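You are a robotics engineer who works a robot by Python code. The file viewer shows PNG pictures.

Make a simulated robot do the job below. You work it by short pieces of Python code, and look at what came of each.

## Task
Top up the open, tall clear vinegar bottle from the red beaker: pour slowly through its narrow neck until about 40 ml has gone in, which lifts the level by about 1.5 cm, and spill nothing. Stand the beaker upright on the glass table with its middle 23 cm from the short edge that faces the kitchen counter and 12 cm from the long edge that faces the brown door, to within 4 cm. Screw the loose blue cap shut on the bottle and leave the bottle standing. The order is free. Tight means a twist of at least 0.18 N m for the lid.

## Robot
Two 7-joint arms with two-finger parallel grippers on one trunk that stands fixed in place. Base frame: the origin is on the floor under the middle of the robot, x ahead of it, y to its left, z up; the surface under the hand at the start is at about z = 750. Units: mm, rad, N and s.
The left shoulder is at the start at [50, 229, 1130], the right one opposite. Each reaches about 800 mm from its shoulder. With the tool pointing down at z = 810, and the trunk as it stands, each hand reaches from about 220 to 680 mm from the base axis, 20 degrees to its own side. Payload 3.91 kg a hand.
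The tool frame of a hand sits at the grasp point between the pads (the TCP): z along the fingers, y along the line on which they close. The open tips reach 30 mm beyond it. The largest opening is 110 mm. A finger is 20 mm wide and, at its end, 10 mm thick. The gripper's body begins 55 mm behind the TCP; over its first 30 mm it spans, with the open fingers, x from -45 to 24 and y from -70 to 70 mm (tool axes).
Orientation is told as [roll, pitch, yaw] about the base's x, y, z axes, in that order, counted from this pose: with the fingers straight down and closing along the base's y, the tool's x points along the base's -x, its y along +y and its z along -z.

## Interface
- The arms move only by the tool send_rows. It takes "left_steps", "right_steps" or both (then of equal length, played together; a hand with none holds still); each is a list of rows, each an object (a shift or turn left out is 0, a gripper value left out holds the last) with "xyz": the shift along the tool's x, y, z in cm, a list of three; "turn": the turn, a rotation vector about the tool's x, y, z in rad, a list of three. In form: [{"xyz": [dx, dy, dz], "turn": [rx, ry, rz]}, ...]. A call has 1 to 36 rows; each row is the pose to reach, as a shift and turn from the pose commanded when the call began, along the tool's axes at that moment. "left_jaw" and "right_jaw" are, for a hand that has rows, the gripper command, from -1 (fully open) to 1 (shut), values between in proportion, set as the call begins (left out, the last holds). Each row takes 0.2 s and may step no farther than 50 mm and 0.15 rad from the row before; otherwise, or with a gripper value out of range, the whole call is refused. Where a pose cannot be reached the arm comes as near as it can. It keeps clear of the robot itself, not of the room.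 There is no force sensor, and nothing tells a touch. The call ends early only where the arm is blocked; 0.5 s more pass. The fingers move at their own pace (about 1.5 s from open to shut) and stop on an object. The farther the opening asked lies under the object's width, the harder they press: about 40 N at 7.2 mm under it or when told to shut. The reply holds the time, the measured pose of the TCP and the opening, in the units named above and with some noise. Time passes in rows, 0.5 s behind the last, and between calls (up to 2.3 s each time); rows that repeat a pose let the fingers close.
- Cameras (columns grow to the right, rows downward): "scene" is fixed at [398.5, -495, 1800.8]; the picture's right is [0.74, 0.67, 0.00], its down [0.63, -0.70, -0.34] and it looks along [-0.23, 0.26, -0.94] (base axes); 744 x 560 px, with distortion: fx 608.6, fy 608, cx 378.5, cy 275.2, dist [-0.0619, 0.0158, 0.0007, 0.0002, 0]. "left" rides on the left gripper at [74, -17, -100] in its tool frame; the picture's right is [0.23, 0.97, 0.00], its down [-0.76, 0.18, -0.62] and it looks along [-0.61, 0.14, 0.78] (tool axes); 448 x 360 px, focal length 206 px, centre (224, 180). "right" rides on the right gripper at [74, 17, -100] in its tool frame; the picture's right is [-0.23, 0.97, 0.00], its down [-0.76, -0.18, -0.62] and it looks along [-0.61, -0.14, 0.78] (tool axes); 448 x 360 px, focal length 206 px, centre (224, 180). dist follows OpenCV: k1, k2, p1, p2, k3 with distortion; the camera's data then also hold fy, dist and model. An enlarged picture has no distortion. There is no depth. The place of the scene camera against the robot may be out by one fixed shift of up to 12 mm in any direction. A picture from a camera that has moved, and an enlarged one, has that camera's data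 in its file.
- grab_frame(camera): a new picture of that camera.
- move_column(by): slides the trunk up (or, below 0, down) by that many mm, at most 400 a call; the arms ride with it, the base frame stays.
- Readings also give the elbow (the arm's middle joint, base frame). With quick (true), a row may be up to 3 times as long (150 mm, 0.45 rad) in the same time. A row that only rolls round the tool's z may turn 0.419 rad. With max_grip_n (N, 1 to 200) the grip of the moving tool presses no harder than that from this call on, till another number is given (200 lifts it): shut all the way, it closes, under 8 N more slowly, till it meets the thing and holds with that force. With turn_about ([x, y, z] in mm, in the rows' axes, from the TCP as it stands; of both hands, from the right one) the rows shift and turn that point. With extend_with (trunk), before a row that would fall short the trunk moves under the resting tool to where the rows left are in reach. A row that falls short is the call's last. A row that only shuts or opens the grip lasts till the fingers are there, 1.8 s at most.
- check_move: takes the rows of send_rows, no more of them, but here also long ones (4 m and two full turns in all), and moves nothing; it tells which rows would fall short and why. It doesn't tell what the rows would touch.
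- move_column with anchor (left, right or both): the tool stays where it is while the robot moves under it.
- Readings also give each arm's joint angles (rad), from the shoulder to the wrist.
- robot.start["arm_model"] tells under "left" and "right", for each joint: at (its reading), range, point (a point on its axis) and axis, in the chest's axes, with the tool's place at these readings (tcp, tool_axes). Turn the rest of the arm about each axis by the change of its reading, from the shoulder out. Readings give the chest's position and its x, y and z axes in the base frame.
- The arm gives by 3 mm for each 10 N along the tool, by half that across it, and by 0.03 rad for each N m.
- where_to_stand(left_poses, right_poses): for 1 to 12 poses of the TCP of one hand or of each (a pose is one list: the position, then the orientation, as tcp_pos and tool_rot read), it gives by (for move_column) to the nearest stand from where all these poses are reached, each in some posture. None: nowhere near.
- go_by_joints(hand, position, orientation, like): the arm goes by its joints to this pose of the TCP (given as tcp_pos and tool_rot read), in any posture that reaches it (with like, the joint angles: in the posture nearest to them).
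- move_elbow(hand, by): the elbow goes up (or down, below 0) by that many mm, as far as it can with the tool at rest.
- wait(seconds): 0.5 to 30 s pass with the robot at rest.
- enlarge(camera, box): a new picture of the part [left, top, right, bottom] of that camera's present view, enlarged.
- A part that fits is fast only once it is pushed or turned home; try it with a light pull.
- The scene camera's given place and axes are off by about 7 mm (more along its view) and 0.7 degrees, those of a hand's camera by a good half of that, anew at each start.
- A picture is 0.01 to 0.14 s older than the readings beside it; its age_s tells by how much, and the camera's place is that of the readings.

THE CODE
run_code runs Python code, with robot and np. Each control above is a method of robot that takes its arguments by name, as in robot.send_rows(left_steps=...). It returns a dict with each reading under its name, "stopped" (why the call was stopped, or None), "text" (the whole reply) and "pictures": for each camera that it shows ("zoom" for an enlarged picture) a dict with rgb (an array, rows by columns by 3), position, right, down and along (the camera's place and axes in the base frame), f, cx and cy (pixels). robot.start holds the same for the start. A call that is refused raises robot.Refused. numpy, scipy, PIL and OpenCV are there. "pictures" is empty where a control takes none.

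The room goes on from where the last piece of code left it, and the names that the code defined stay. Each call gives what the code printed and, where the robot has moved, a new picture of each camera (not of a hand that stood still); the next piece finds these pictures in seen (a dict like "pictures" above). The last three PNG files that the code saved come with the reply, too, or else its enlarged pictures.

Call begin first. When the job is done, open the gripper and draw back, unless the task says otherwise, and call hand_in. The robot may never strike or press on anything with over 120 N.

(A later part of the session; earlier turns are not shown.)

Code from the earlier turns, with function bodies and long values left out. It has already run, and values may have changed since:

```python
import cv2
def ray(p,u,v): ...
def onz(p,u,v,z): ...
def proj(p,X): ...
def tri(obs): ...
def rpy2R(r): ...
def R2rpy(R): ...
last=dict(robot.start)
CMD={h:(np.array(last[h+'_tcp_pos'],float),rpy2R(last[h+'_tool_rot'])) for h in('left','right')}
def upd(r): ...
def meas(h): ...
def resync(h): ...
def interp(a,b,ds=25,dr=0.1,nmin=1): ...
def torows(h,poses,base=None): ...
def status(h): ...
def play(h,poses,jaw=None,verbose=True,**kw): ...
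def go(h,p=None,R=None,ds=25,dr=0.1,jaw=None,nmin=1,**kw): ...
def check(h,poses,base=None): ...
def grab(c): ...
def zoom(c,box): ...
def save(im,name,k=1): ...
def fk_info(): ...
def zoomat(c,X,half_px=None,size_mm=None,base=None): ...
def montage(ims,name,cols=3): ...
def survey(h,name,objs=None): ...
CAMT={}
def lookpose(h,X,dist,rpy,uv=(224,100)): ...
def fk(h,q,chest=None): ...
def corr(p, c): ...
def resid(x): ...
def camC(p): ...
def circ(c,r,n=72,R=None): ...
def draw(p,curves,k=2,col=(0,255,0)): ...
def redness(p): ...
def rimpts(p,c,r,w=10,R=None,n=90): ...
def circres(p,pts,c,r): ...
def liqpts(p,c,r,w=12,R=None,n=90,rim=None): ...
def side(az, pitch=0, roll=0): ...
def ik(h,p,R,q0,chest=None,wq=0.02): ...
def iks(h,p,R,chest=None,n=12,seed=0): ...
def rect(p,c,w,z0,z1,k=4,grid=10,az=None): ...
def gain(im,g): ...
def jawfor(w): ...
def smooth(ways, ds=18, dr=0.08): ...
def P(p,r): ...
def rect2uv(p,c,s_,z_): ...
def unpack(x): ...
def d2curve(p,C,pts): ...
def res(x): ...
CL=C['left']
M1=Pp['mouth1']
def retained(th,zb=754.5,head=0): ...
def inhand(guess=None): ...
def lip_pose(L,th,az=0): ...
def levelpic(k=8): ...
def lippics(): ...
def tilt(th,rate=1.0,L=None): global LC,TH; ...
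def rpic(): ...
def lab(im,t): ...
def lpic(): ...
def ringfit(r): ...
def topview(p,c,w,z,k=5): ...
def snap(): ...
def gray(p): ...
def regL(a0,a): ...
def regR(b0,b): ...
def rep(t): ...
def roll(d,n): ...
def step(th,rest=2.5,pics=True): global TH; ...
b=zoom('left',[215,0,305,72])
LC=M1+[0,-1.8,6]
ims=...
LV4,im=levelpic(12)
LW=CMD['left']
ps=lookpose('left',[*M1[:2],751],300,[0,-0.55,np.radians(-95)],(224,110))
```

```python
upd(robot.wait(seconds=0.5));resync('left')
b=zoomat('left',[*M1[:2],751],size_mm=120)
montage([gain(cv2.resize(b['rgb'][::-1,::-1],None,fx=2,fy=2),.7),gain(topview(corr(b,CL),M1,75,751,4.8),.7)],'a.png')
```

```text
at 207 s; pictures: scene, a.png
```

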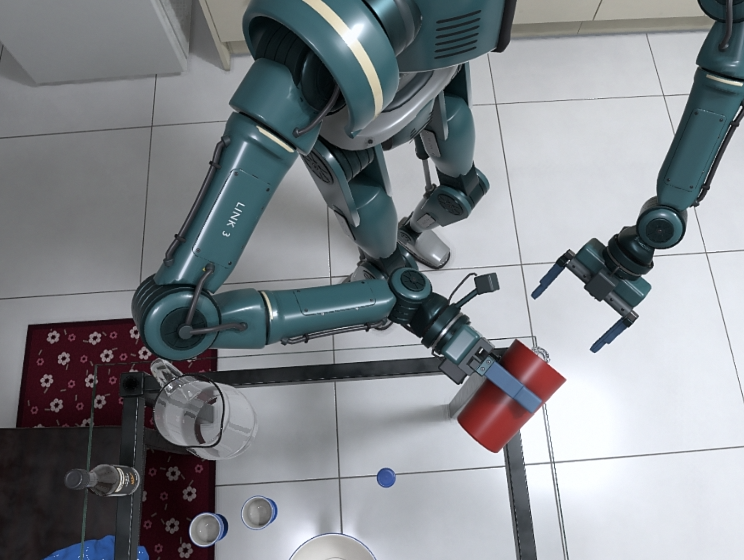

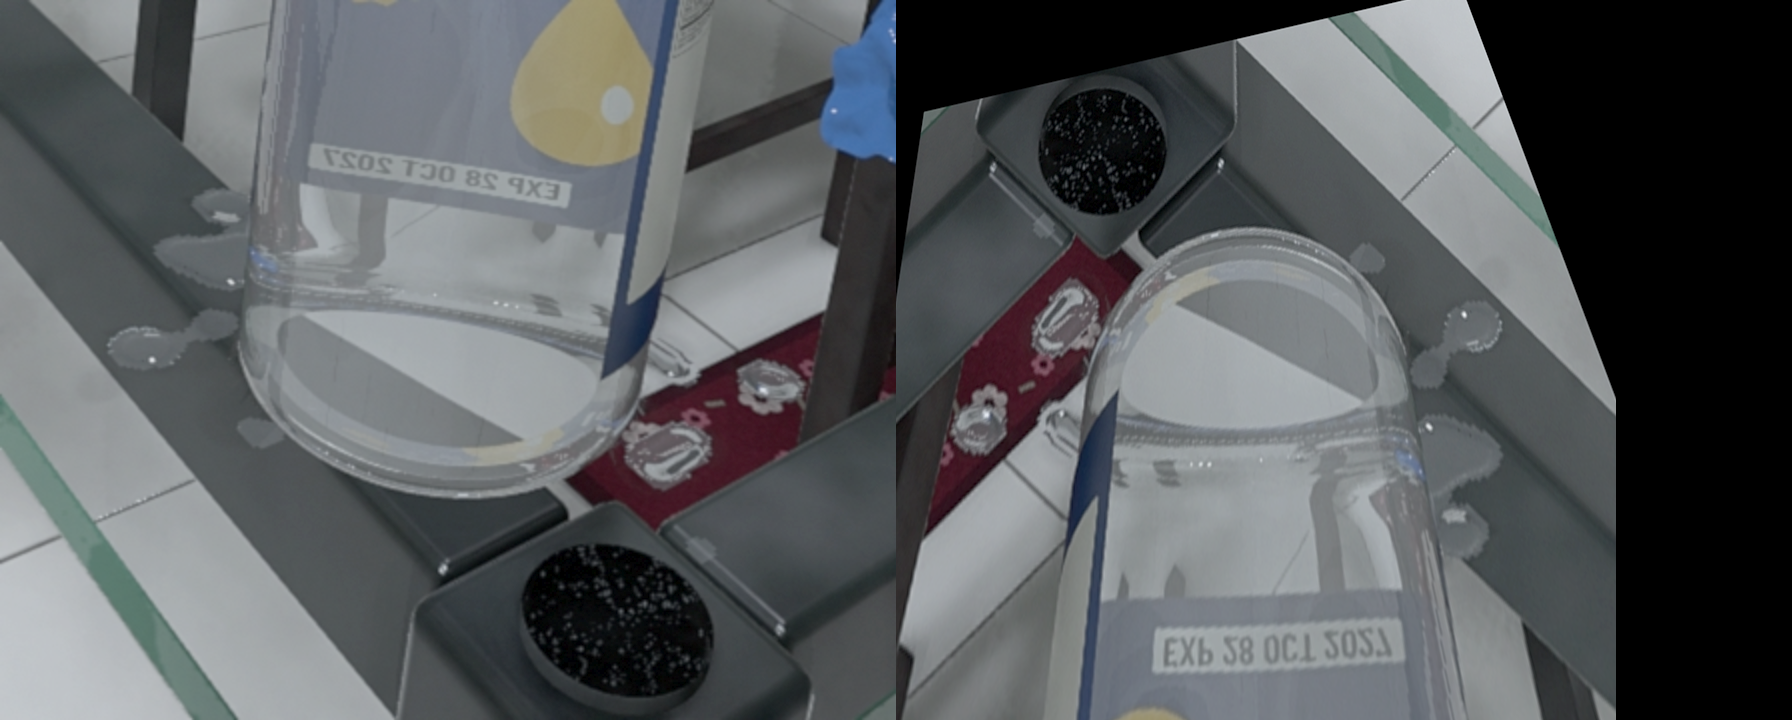

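```python
ps=lookpose('left',[445.5,-245,1000],260,[0,-0.85,np.radians(-97)],(224,105));print(ps[0],ps[0]+ps[1]@CAMT['left'][0])
m=P([450,-80,960],[0,-1.0,np.radians(-95)])
path=interp(CMD['left'],m,20,0.1)+interp(m,ps,25,0.1)
t=check('left',path);print(t)
if 'every row' in t:
    play('left',path);upd(robot.wait(seconds=0.5))
    b=zoomat('left',[445.5,-245,1005],size_mm=90);save(gain(b['rgb'][::-1,::-1],.6),'a.png',2)
```

```text
[ 456.985 -131.646 1091.489] [ 455.662   -6.21  1102.353]
every row is in reach
left t 209.4 pos [ 455.  -131.  1094.7] rpy [ 0.    -0.855 -1.699] open 110.0 err [-1.985  0.646  3.211] rerr [-0.005  0.001 -0.006] q [2.119, -0.051, -2.461, 1.485, -2.599, -0.565, -1.766] elb [322.8, 201.1, 1398.3]
at 210 s; pictures: scene, left, a.png
```

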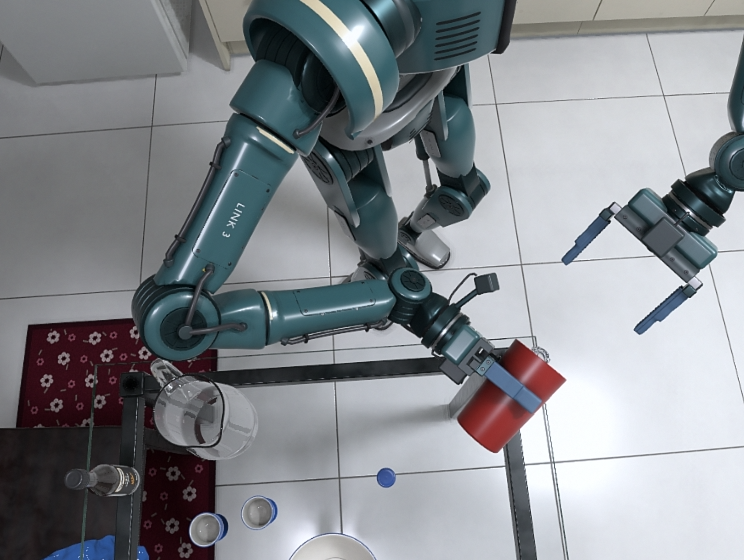

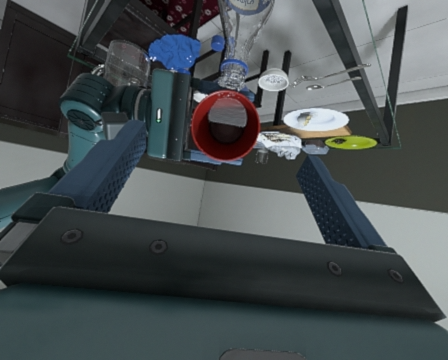

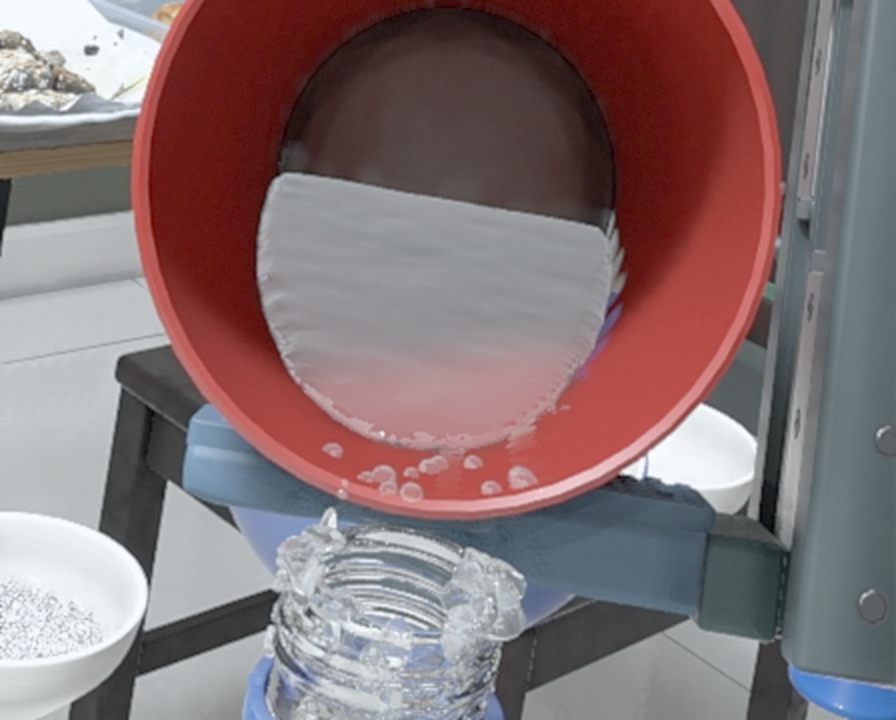

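```python
full=grab('left');u,v=proj(full,[445.5,-250,996]);BOX=[int(u-38),int(v-30),int(u+37),int(v+30)]
def ipic(t=''):
    b=zoom('left',BOX);im=gain(b['rgb'][::-1,::-1],.6)
    Mx=cv2.getRotationMatrix2D((224,180),9,1);return lab(cv2.warpAffine(im,Mx,(448,360)),t)
ims=[ipic('rest')]
play('right',[lip_pose(LC,73)],verbose=False);TH=73
for i in range(5): ims.append(ipic('step %d'%i))
upd(robot.wait(seconds=3));ims.append(ipic('rest %.1f'%last['time']))
tilt(72.3,0.25)
for i in range(5): ims.append(ipic('ramp %d'%i))
montage(ims,'a.png',4);print(last['time'])
```

```text
217.3
at 218 s; pictures: scene, a.png
```

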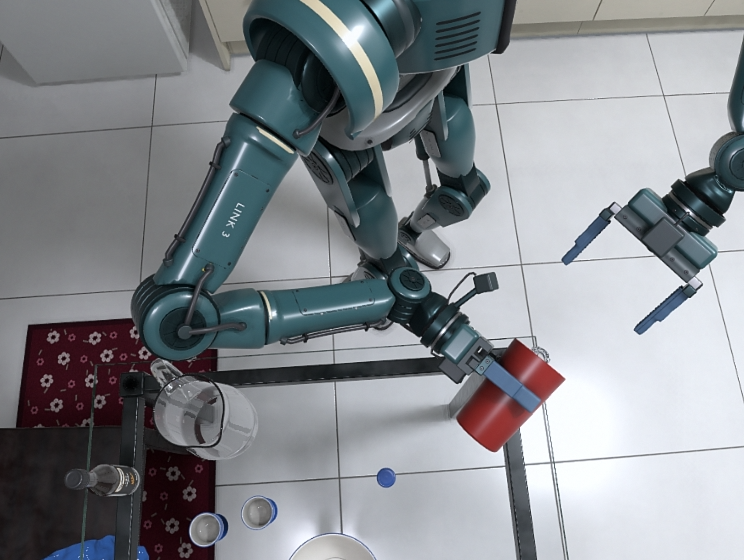

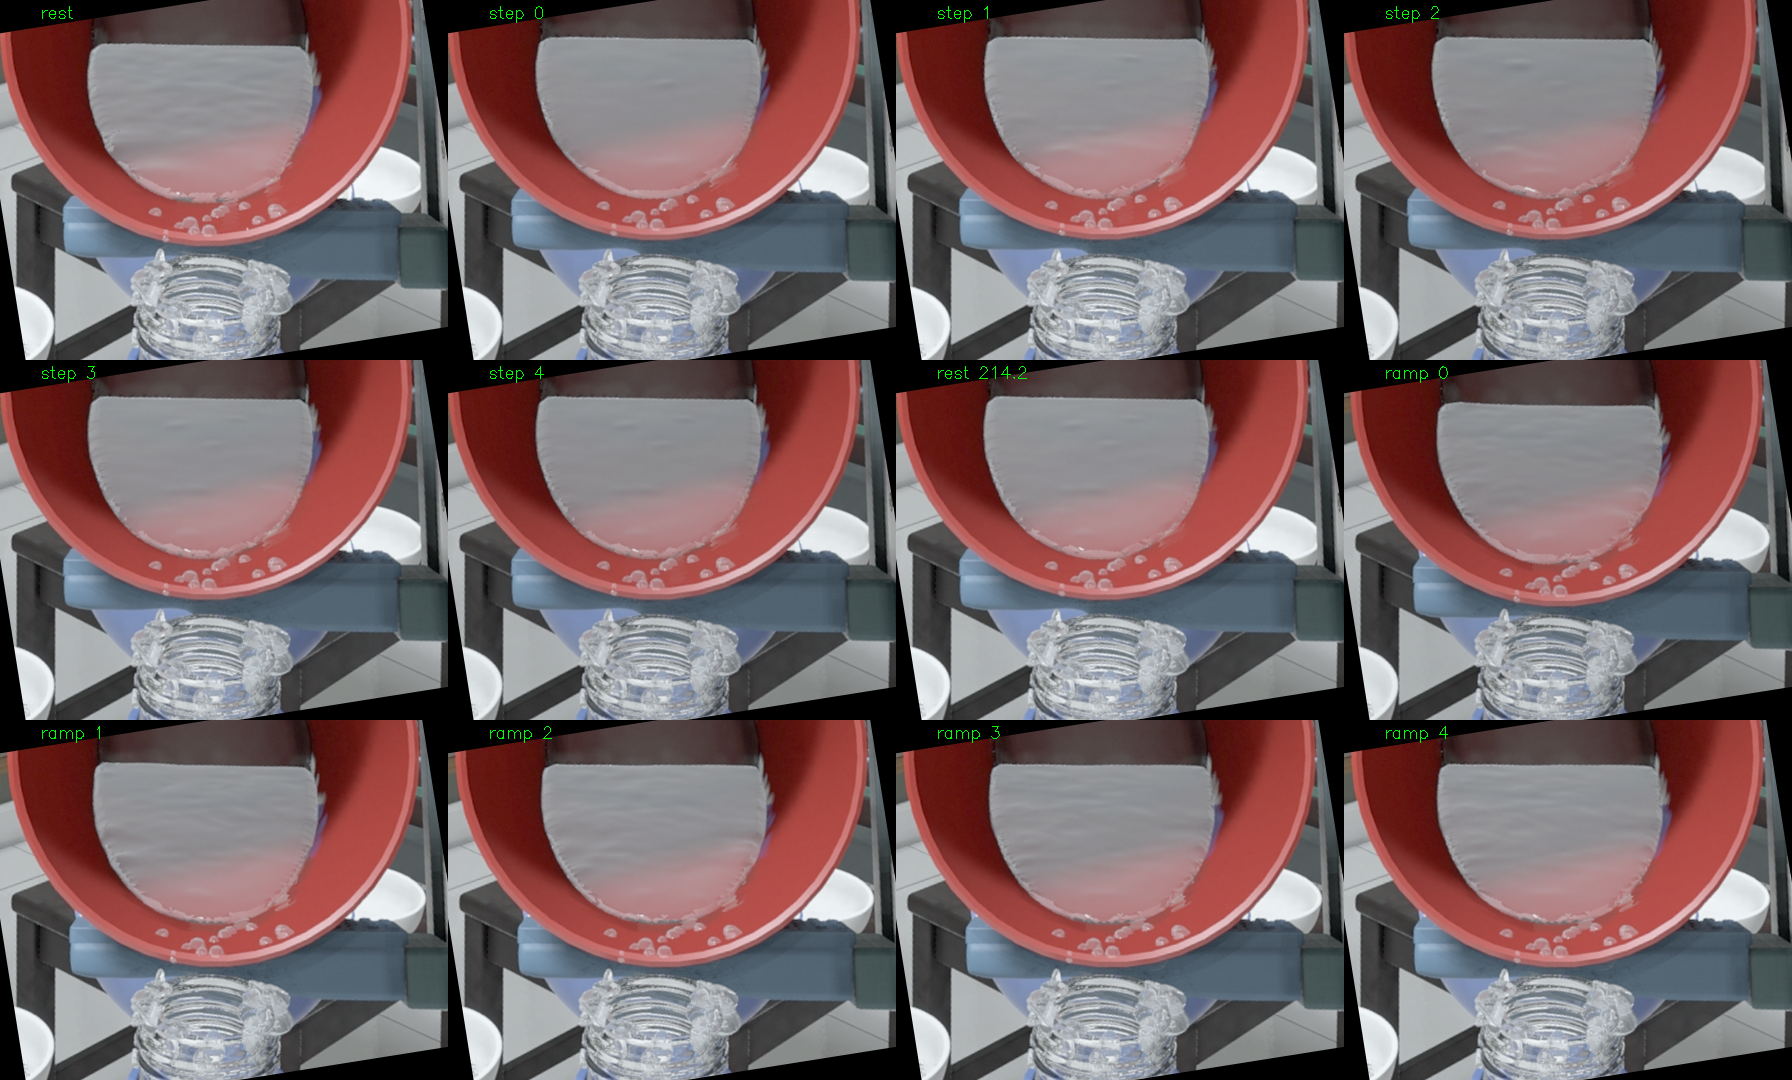

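```python
path=interp(CMD['left'],m,25,0.1)+interp(m,LW,20,0.1)
t=check('left',path);print(t)
assert 'every row' in t
play('left',path);upd(robot.wait(seconds=0.5))
LV5,im=levelpic(12)
tilt(74.8,0.5,M1+[0,-1.5,5.2]);upd(robot.wait(seconds=1))
ims=[lab(rpic(),'74.8'),lpic()]
tilt(75.5,0.1);ims+=[lab(rpic(),'75.5'),lpic()]
tilt(75.85,0.05);ims+=[lab(rpic(),'75.85'),lpic()]
montage(ims,'a.png',2);save(im,'b.png')
```

```text
every row is in reach
left t 220.0 pos [451.6 -71.8 924.2] rpy [ 0.004 -1.206 -1.67 ] open 110.0 err [-2.148 -2.101  1.766] rerr [-0.006 -0.001 -0.008] q [1.415, 0.272, -2.238, 1.321, -2.66, -0.599, -2.34] elb [345.4, 295.5, 1187.7]
at 242 s; pictures: scene, right, left, a.png, b.png
```

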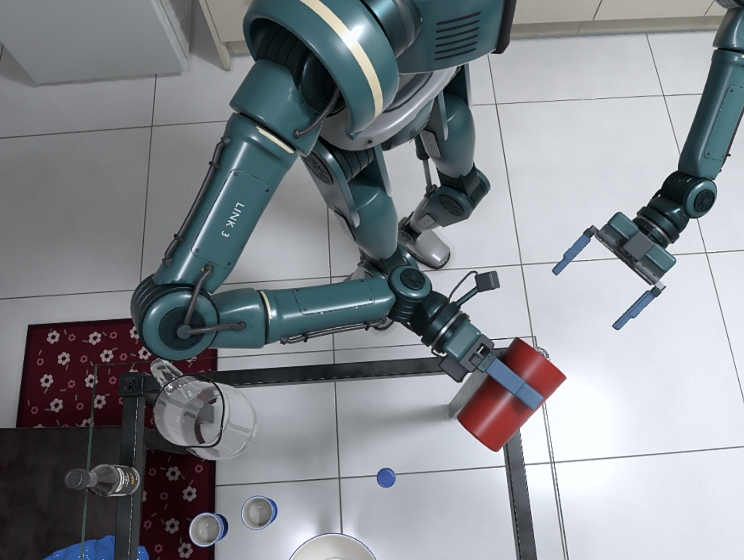

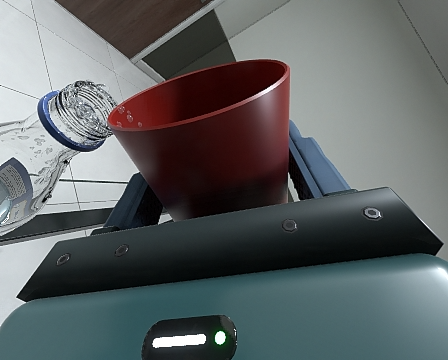

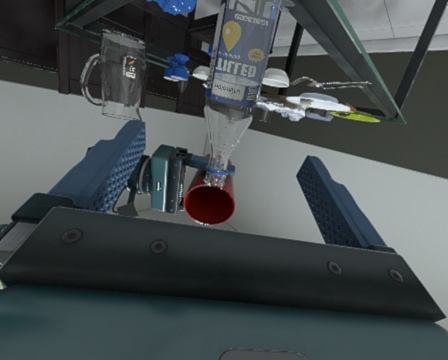

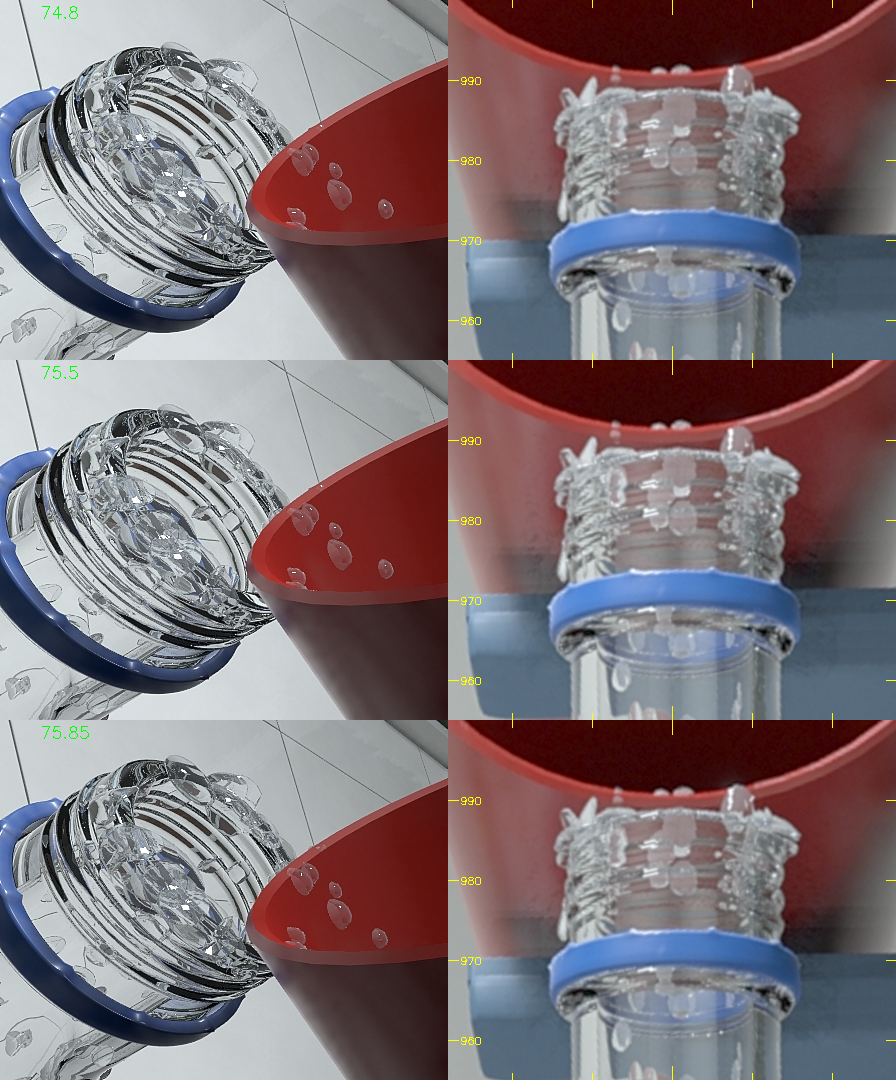

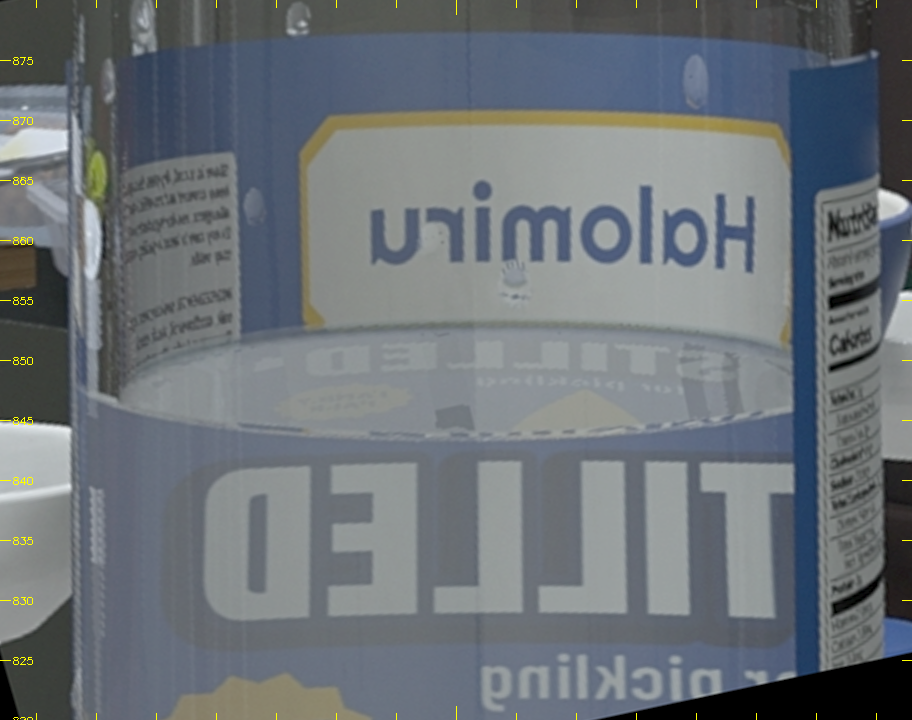

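```python
ims=[]
for th,rt in((76.3,0.1),(76.6,0.06),(76.9,0.05)):
    tilt(th,rt);ims+=[lab(rpic(),str(th)),lpic(),levelpic(6)[1]]
montage(ims,'a.png',3)
```

```text
at 261 s; pictures: scene, a.png
```

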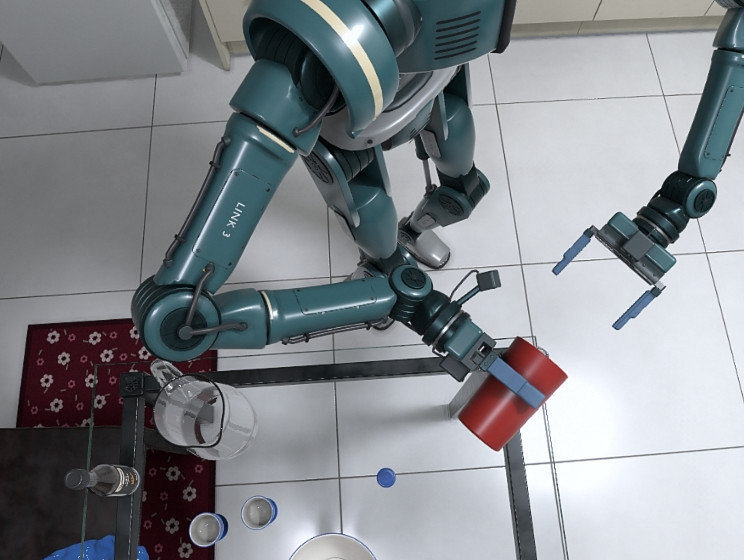

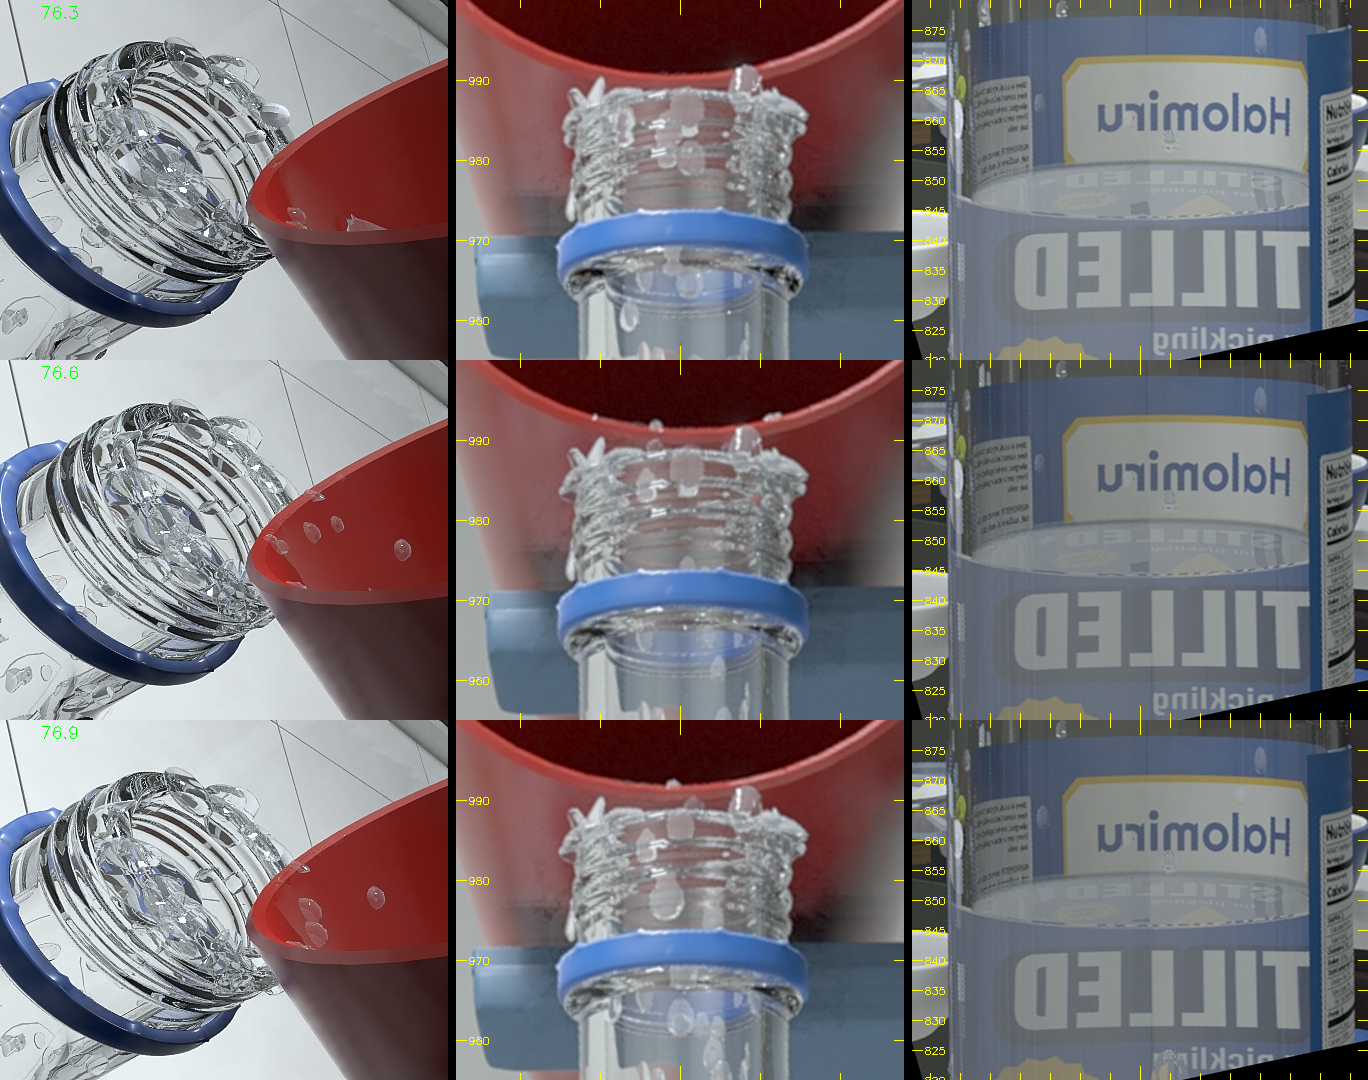

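```python
ims=[lab(rpic(),'now'),lpic(),levelpic(6)[1]]
b=zoom('left',[215,0,305,72]);ims.append(gain(b['rgb'][::-1,::-1],.7))
a=zoomat('left',M1+[0,0,-50],size_mm=110);ims.append(gain(rect(corr(a,CL),M1,56,890,980,4),.7))
montage(ims,'a.png',3);print(last['time'])
```

```text
260.5
at 262 s; pictures: a.png
```

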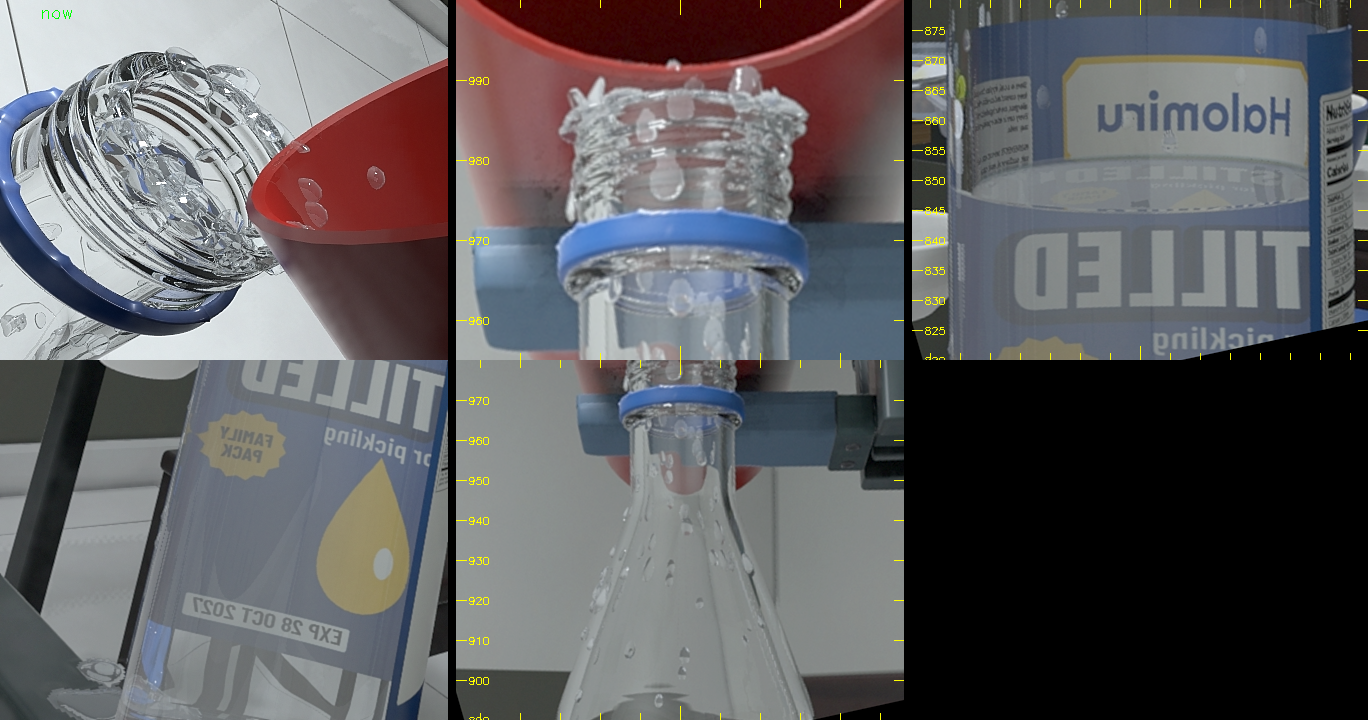

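```python
LV6,im6=levelpic(12);save(im6,'b.png')
LT=ps
path=interp(CMD['left'],m,25,0.1)+interp(m,LT,25,0.1)
assert 'every row' in check('left',path)
play('left',path);upd(robot.wait(seconds=1))
full=grab('left');u,v=proj(full,[445.5,-245,990]);BOX=[int(u-38),int(v-30),int(u+37),int(v+30)]
ims=[ipic('rest')]
TH=77.15;play('right',[lip_pose(LC,TH)],verbose=False)
for i in range(11):
    ims.append(ipic('s %d'%i))
    if i>=5: upd(robot.wait(seconds=0.5))
montage(ims,'a.png',4);print(last['time'])
```

```text
left t 264.3 pos [ 455.5 -133.4 1092.7] rpy [-0.006 -0.853 -1.687] open 110.0 err [-1.485 -1.754  1.211] rerr [-0.003  0.004  0.001] q [2.112, -0.054, -2.456, 1.482, -2.613, -0.555, -1.749] elb [323.1, 198.9, 1398.2]
269.8
at 270 s; pictures: scene, left, b.png, a.png
```

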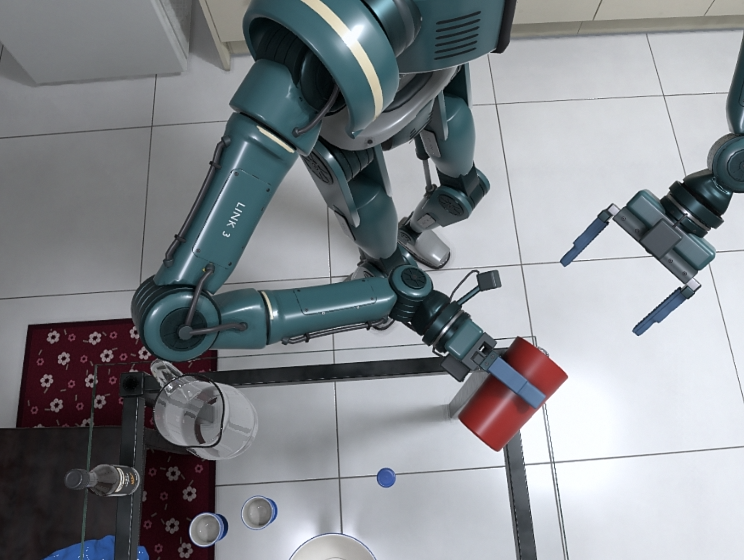

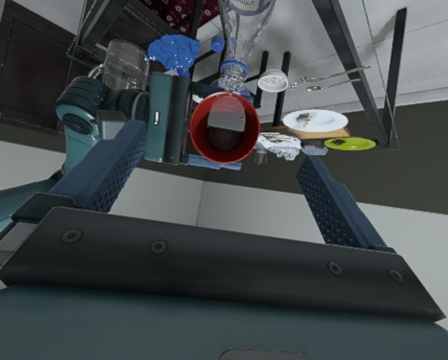

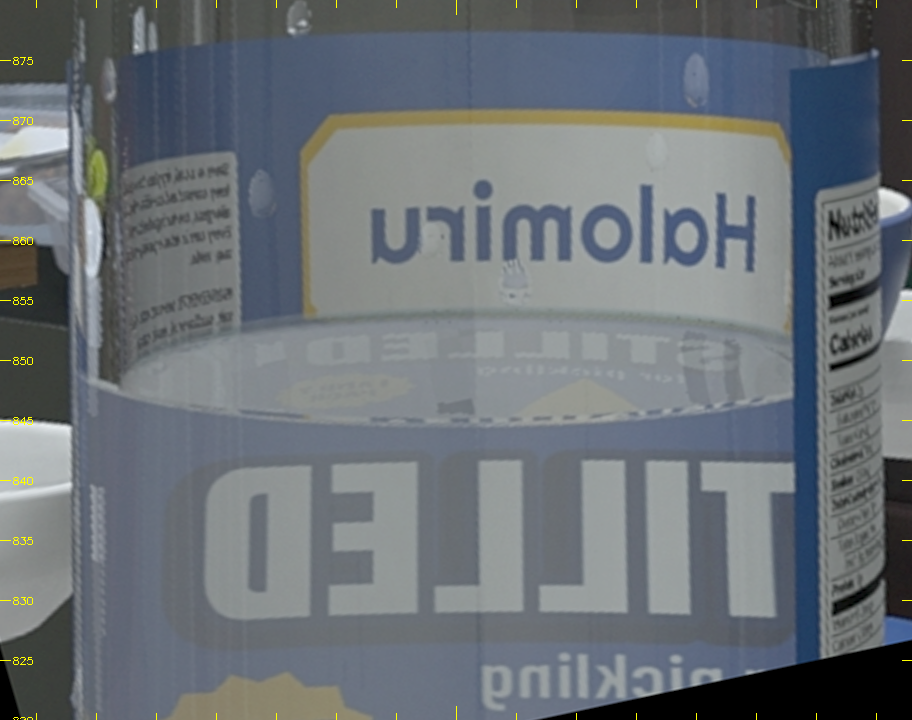

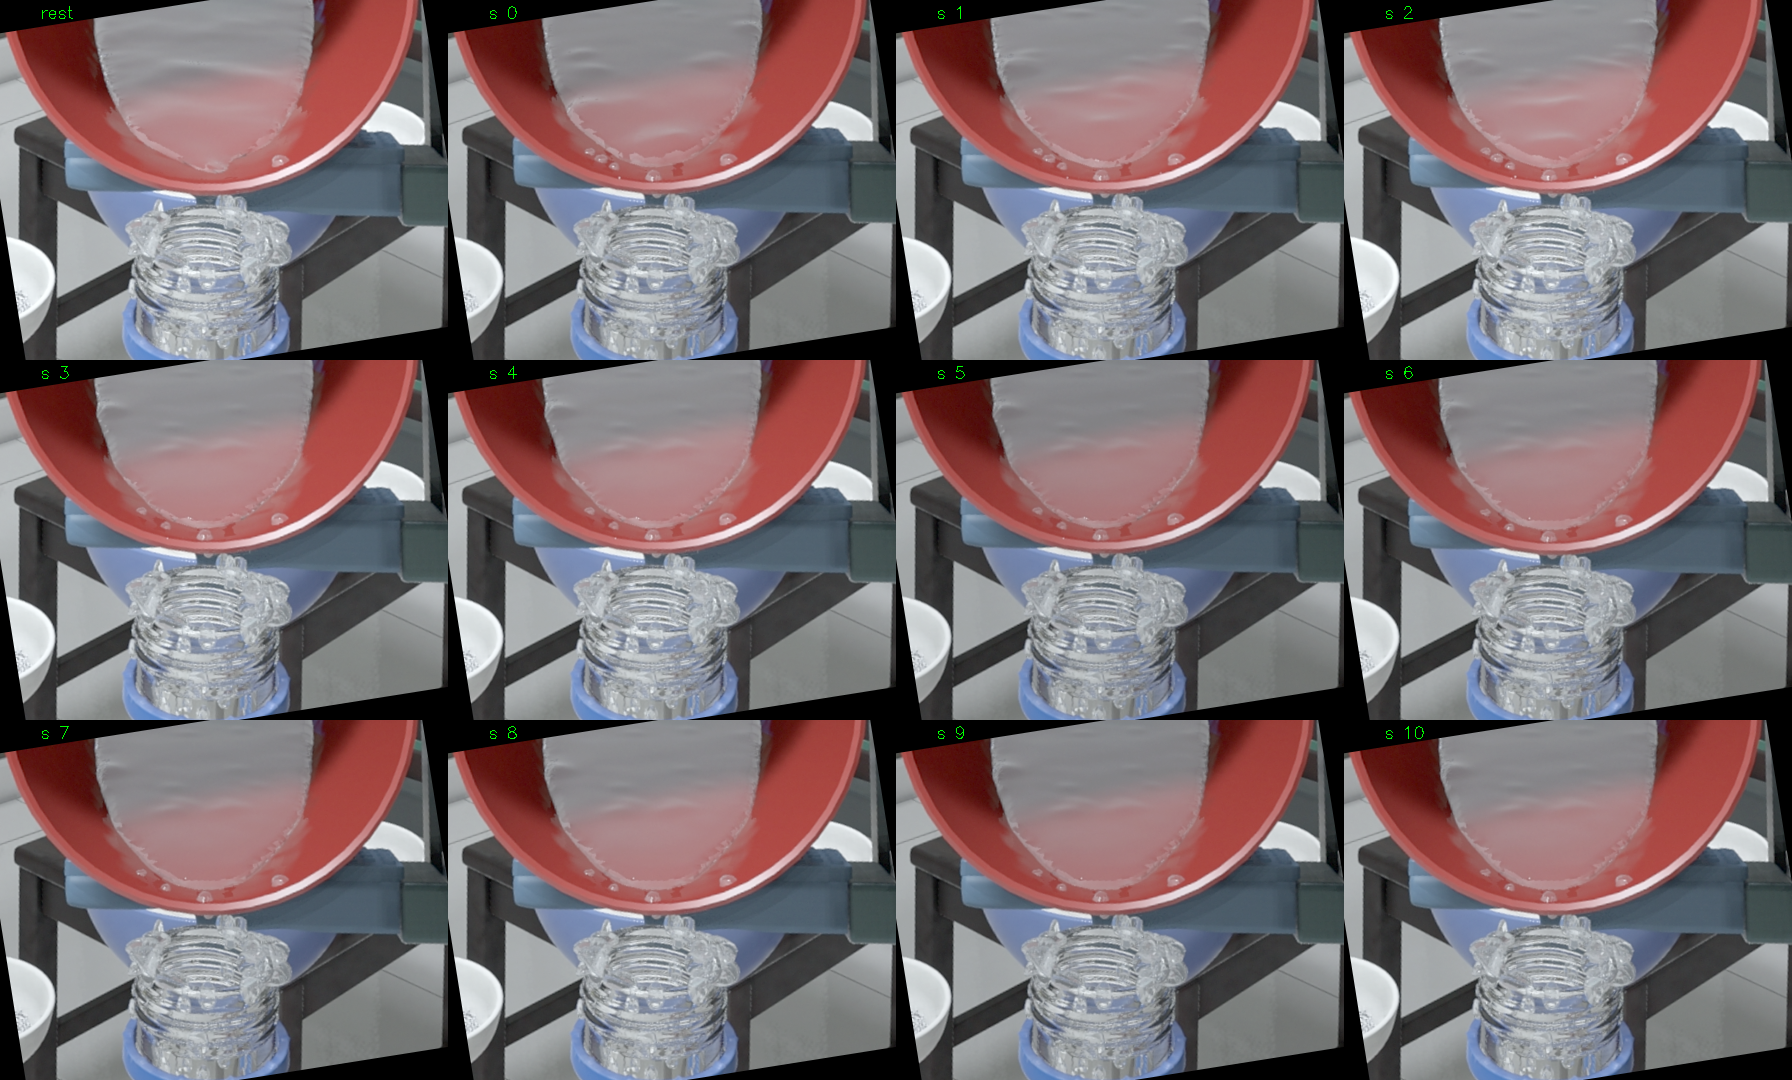

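```python
ims=[]
for th in(77.45,77.75):
    TH=th;play('right',[lip_pose(LC,TH)],verbose=False)
    for i in range(6):
        ims.append(ipic('%.2f %d'%(th,i)))
        if i>=1: upd(robot.wait(seconds=0.5))
montage(ims,'a.png',4);print(last['time'])
```

```text
277.0
at 277 s; pictures: scene, a.png
```

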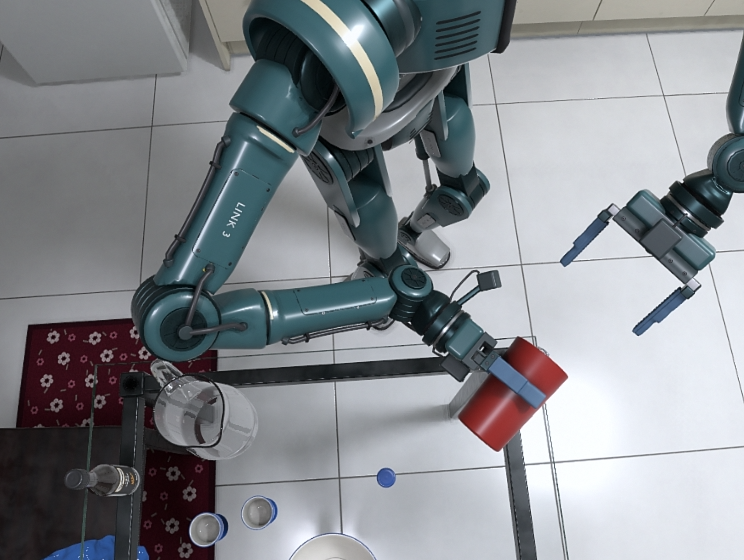

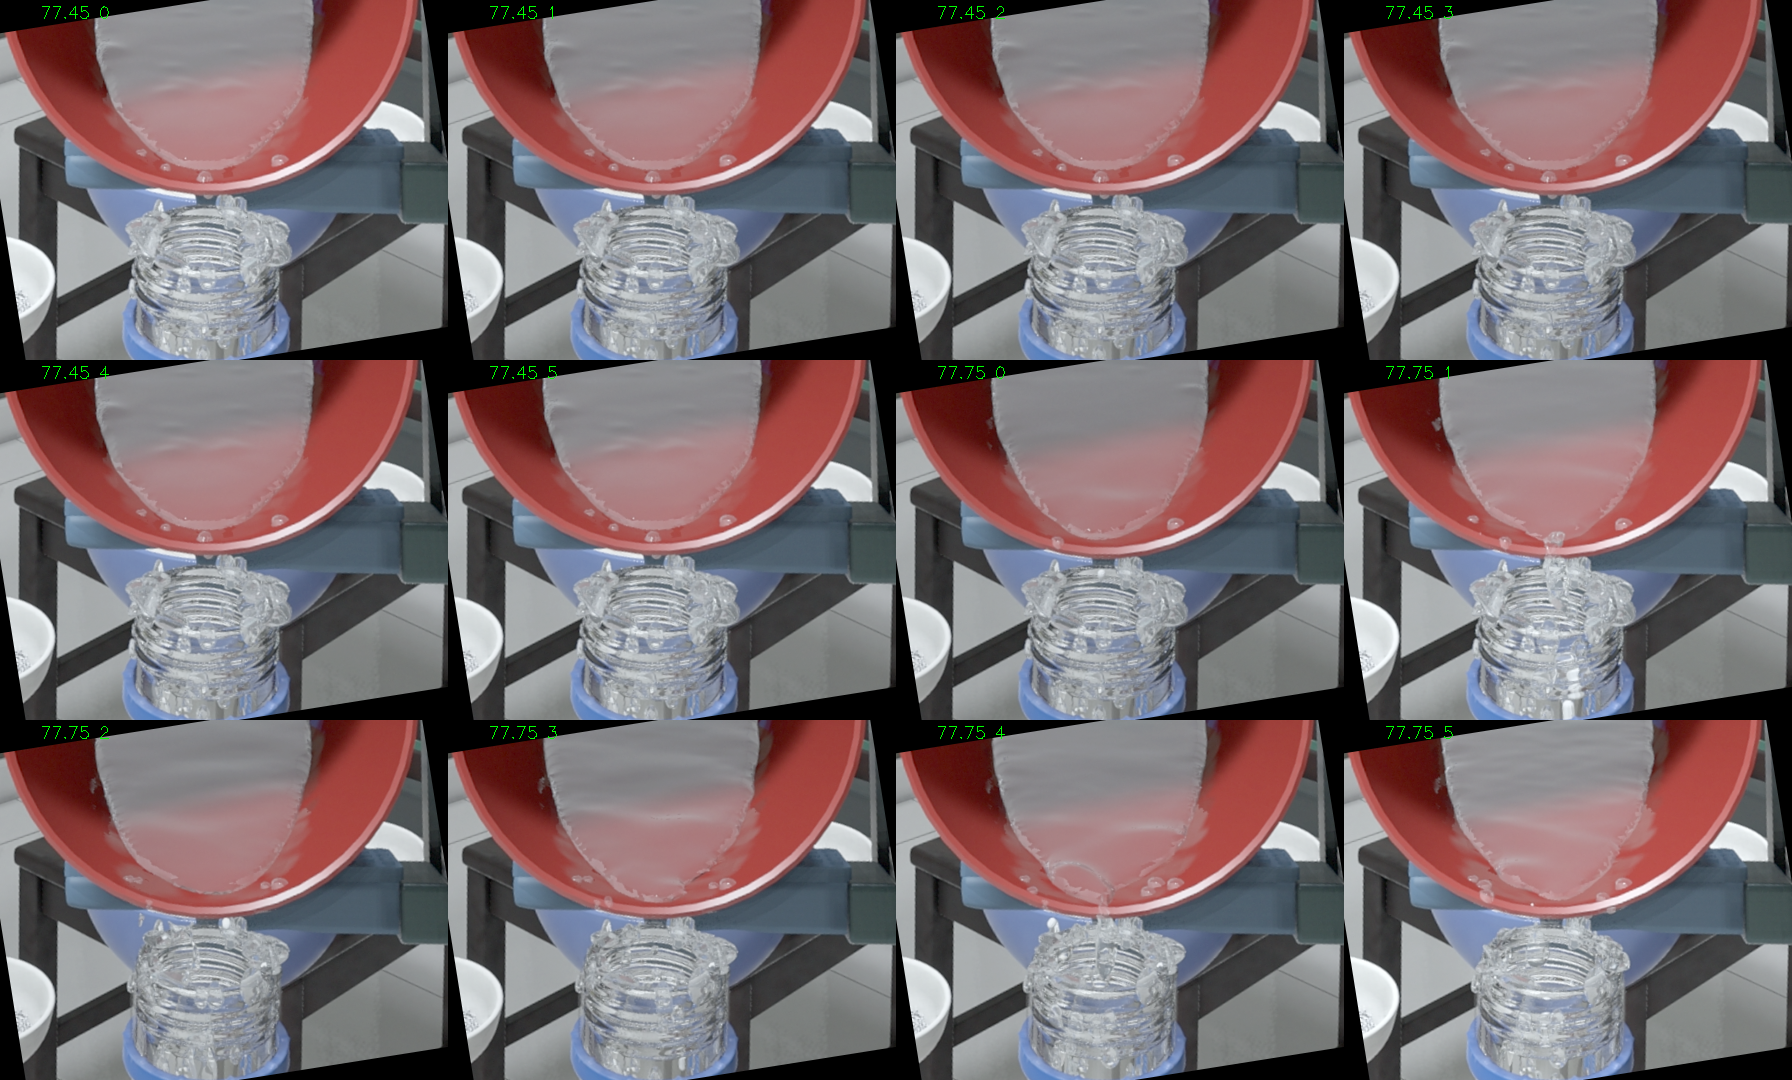

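```python
play('right',[lip_pose(LC,t) for t in(77,76,75.3,75)],verbose=False);TH=75
upd(robot.wait(seconds=2));i0=ipic('75')
path=interp(CMD['left'],m,25,0.1)+interp(m,LW,20,0.1)
assert 'every row' in check('left',path)
play('left',path);upd(robot.wait(seconds=2))
LV7,im=levelpic(12);b=zoom('left',[215,0,305,72])
montage([im,np.vstack([i0,gain(b['rgb'][::-1,::-1],.7)[:,:448]])],'a.png')
```

```text
left t 284.9 pos [451.5 -71.7 923. ] rpy [ 0.003 -1.197 -1.668] open 110.0 err [-2.248 -2.001  0.566] rerr [ 0.003 -0.001 -0.007] q [1.408, 0.269, -2.234, 1.311, -2.677, -0.595, -2.327] elb [347.3, 297.1, 1187.7]
at 287 s; pictures: scene, left, a.png
```

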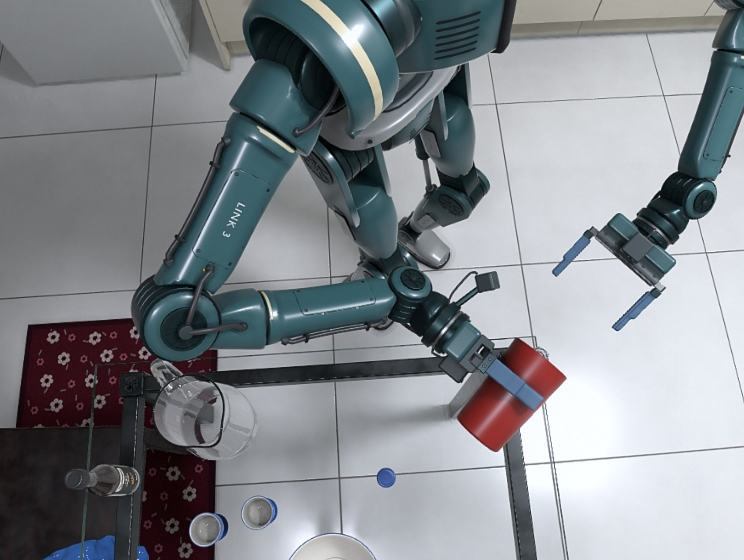

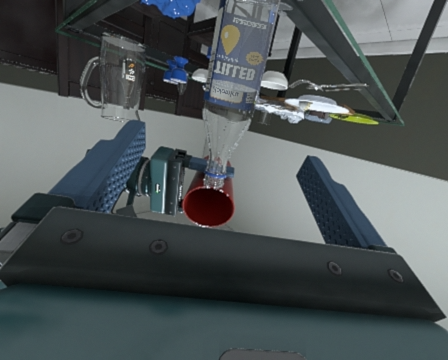

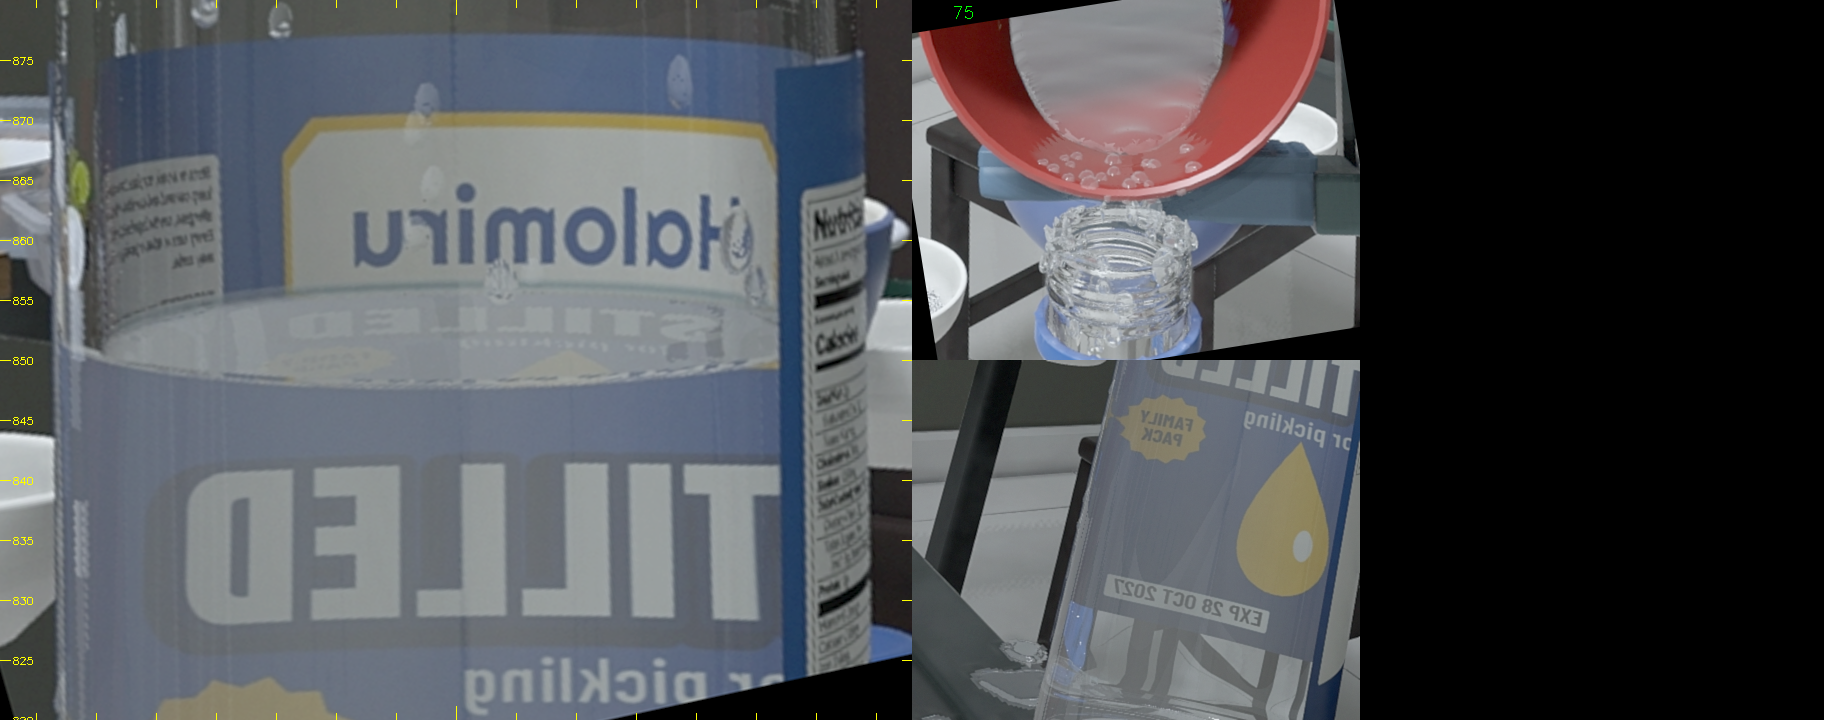

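```python
play('right',[lip_pose(LC,t) for t in(75.6,76.2,76.8,77.3)],verbose=False);upd(robot.wait(seconds=3))
ims=[lab(rpic(),'77.3'),lpic()]
play('right',[lip_pose(LC,t) for t in[77.7,78.1,78.5,78.8]+[78.8]*7+[78.0,77.0,76.2,75.7]],verbose=False);TH=75.7
ims+=[lab(rpic(),'after'),lpic()]
upd(robot.wait(seconds=4))
LV8,im=levelpic(12);b=zoom('left',[215,0,305,72])
montage([im,np.vstack([ims[2],gain(b['rgb'][::-1,::-1],.7)[:,:448]])],'a.png');montage(ims,'b.png',2)
```

```text
at 299 s; pictures: scene, a.png, b.png
```

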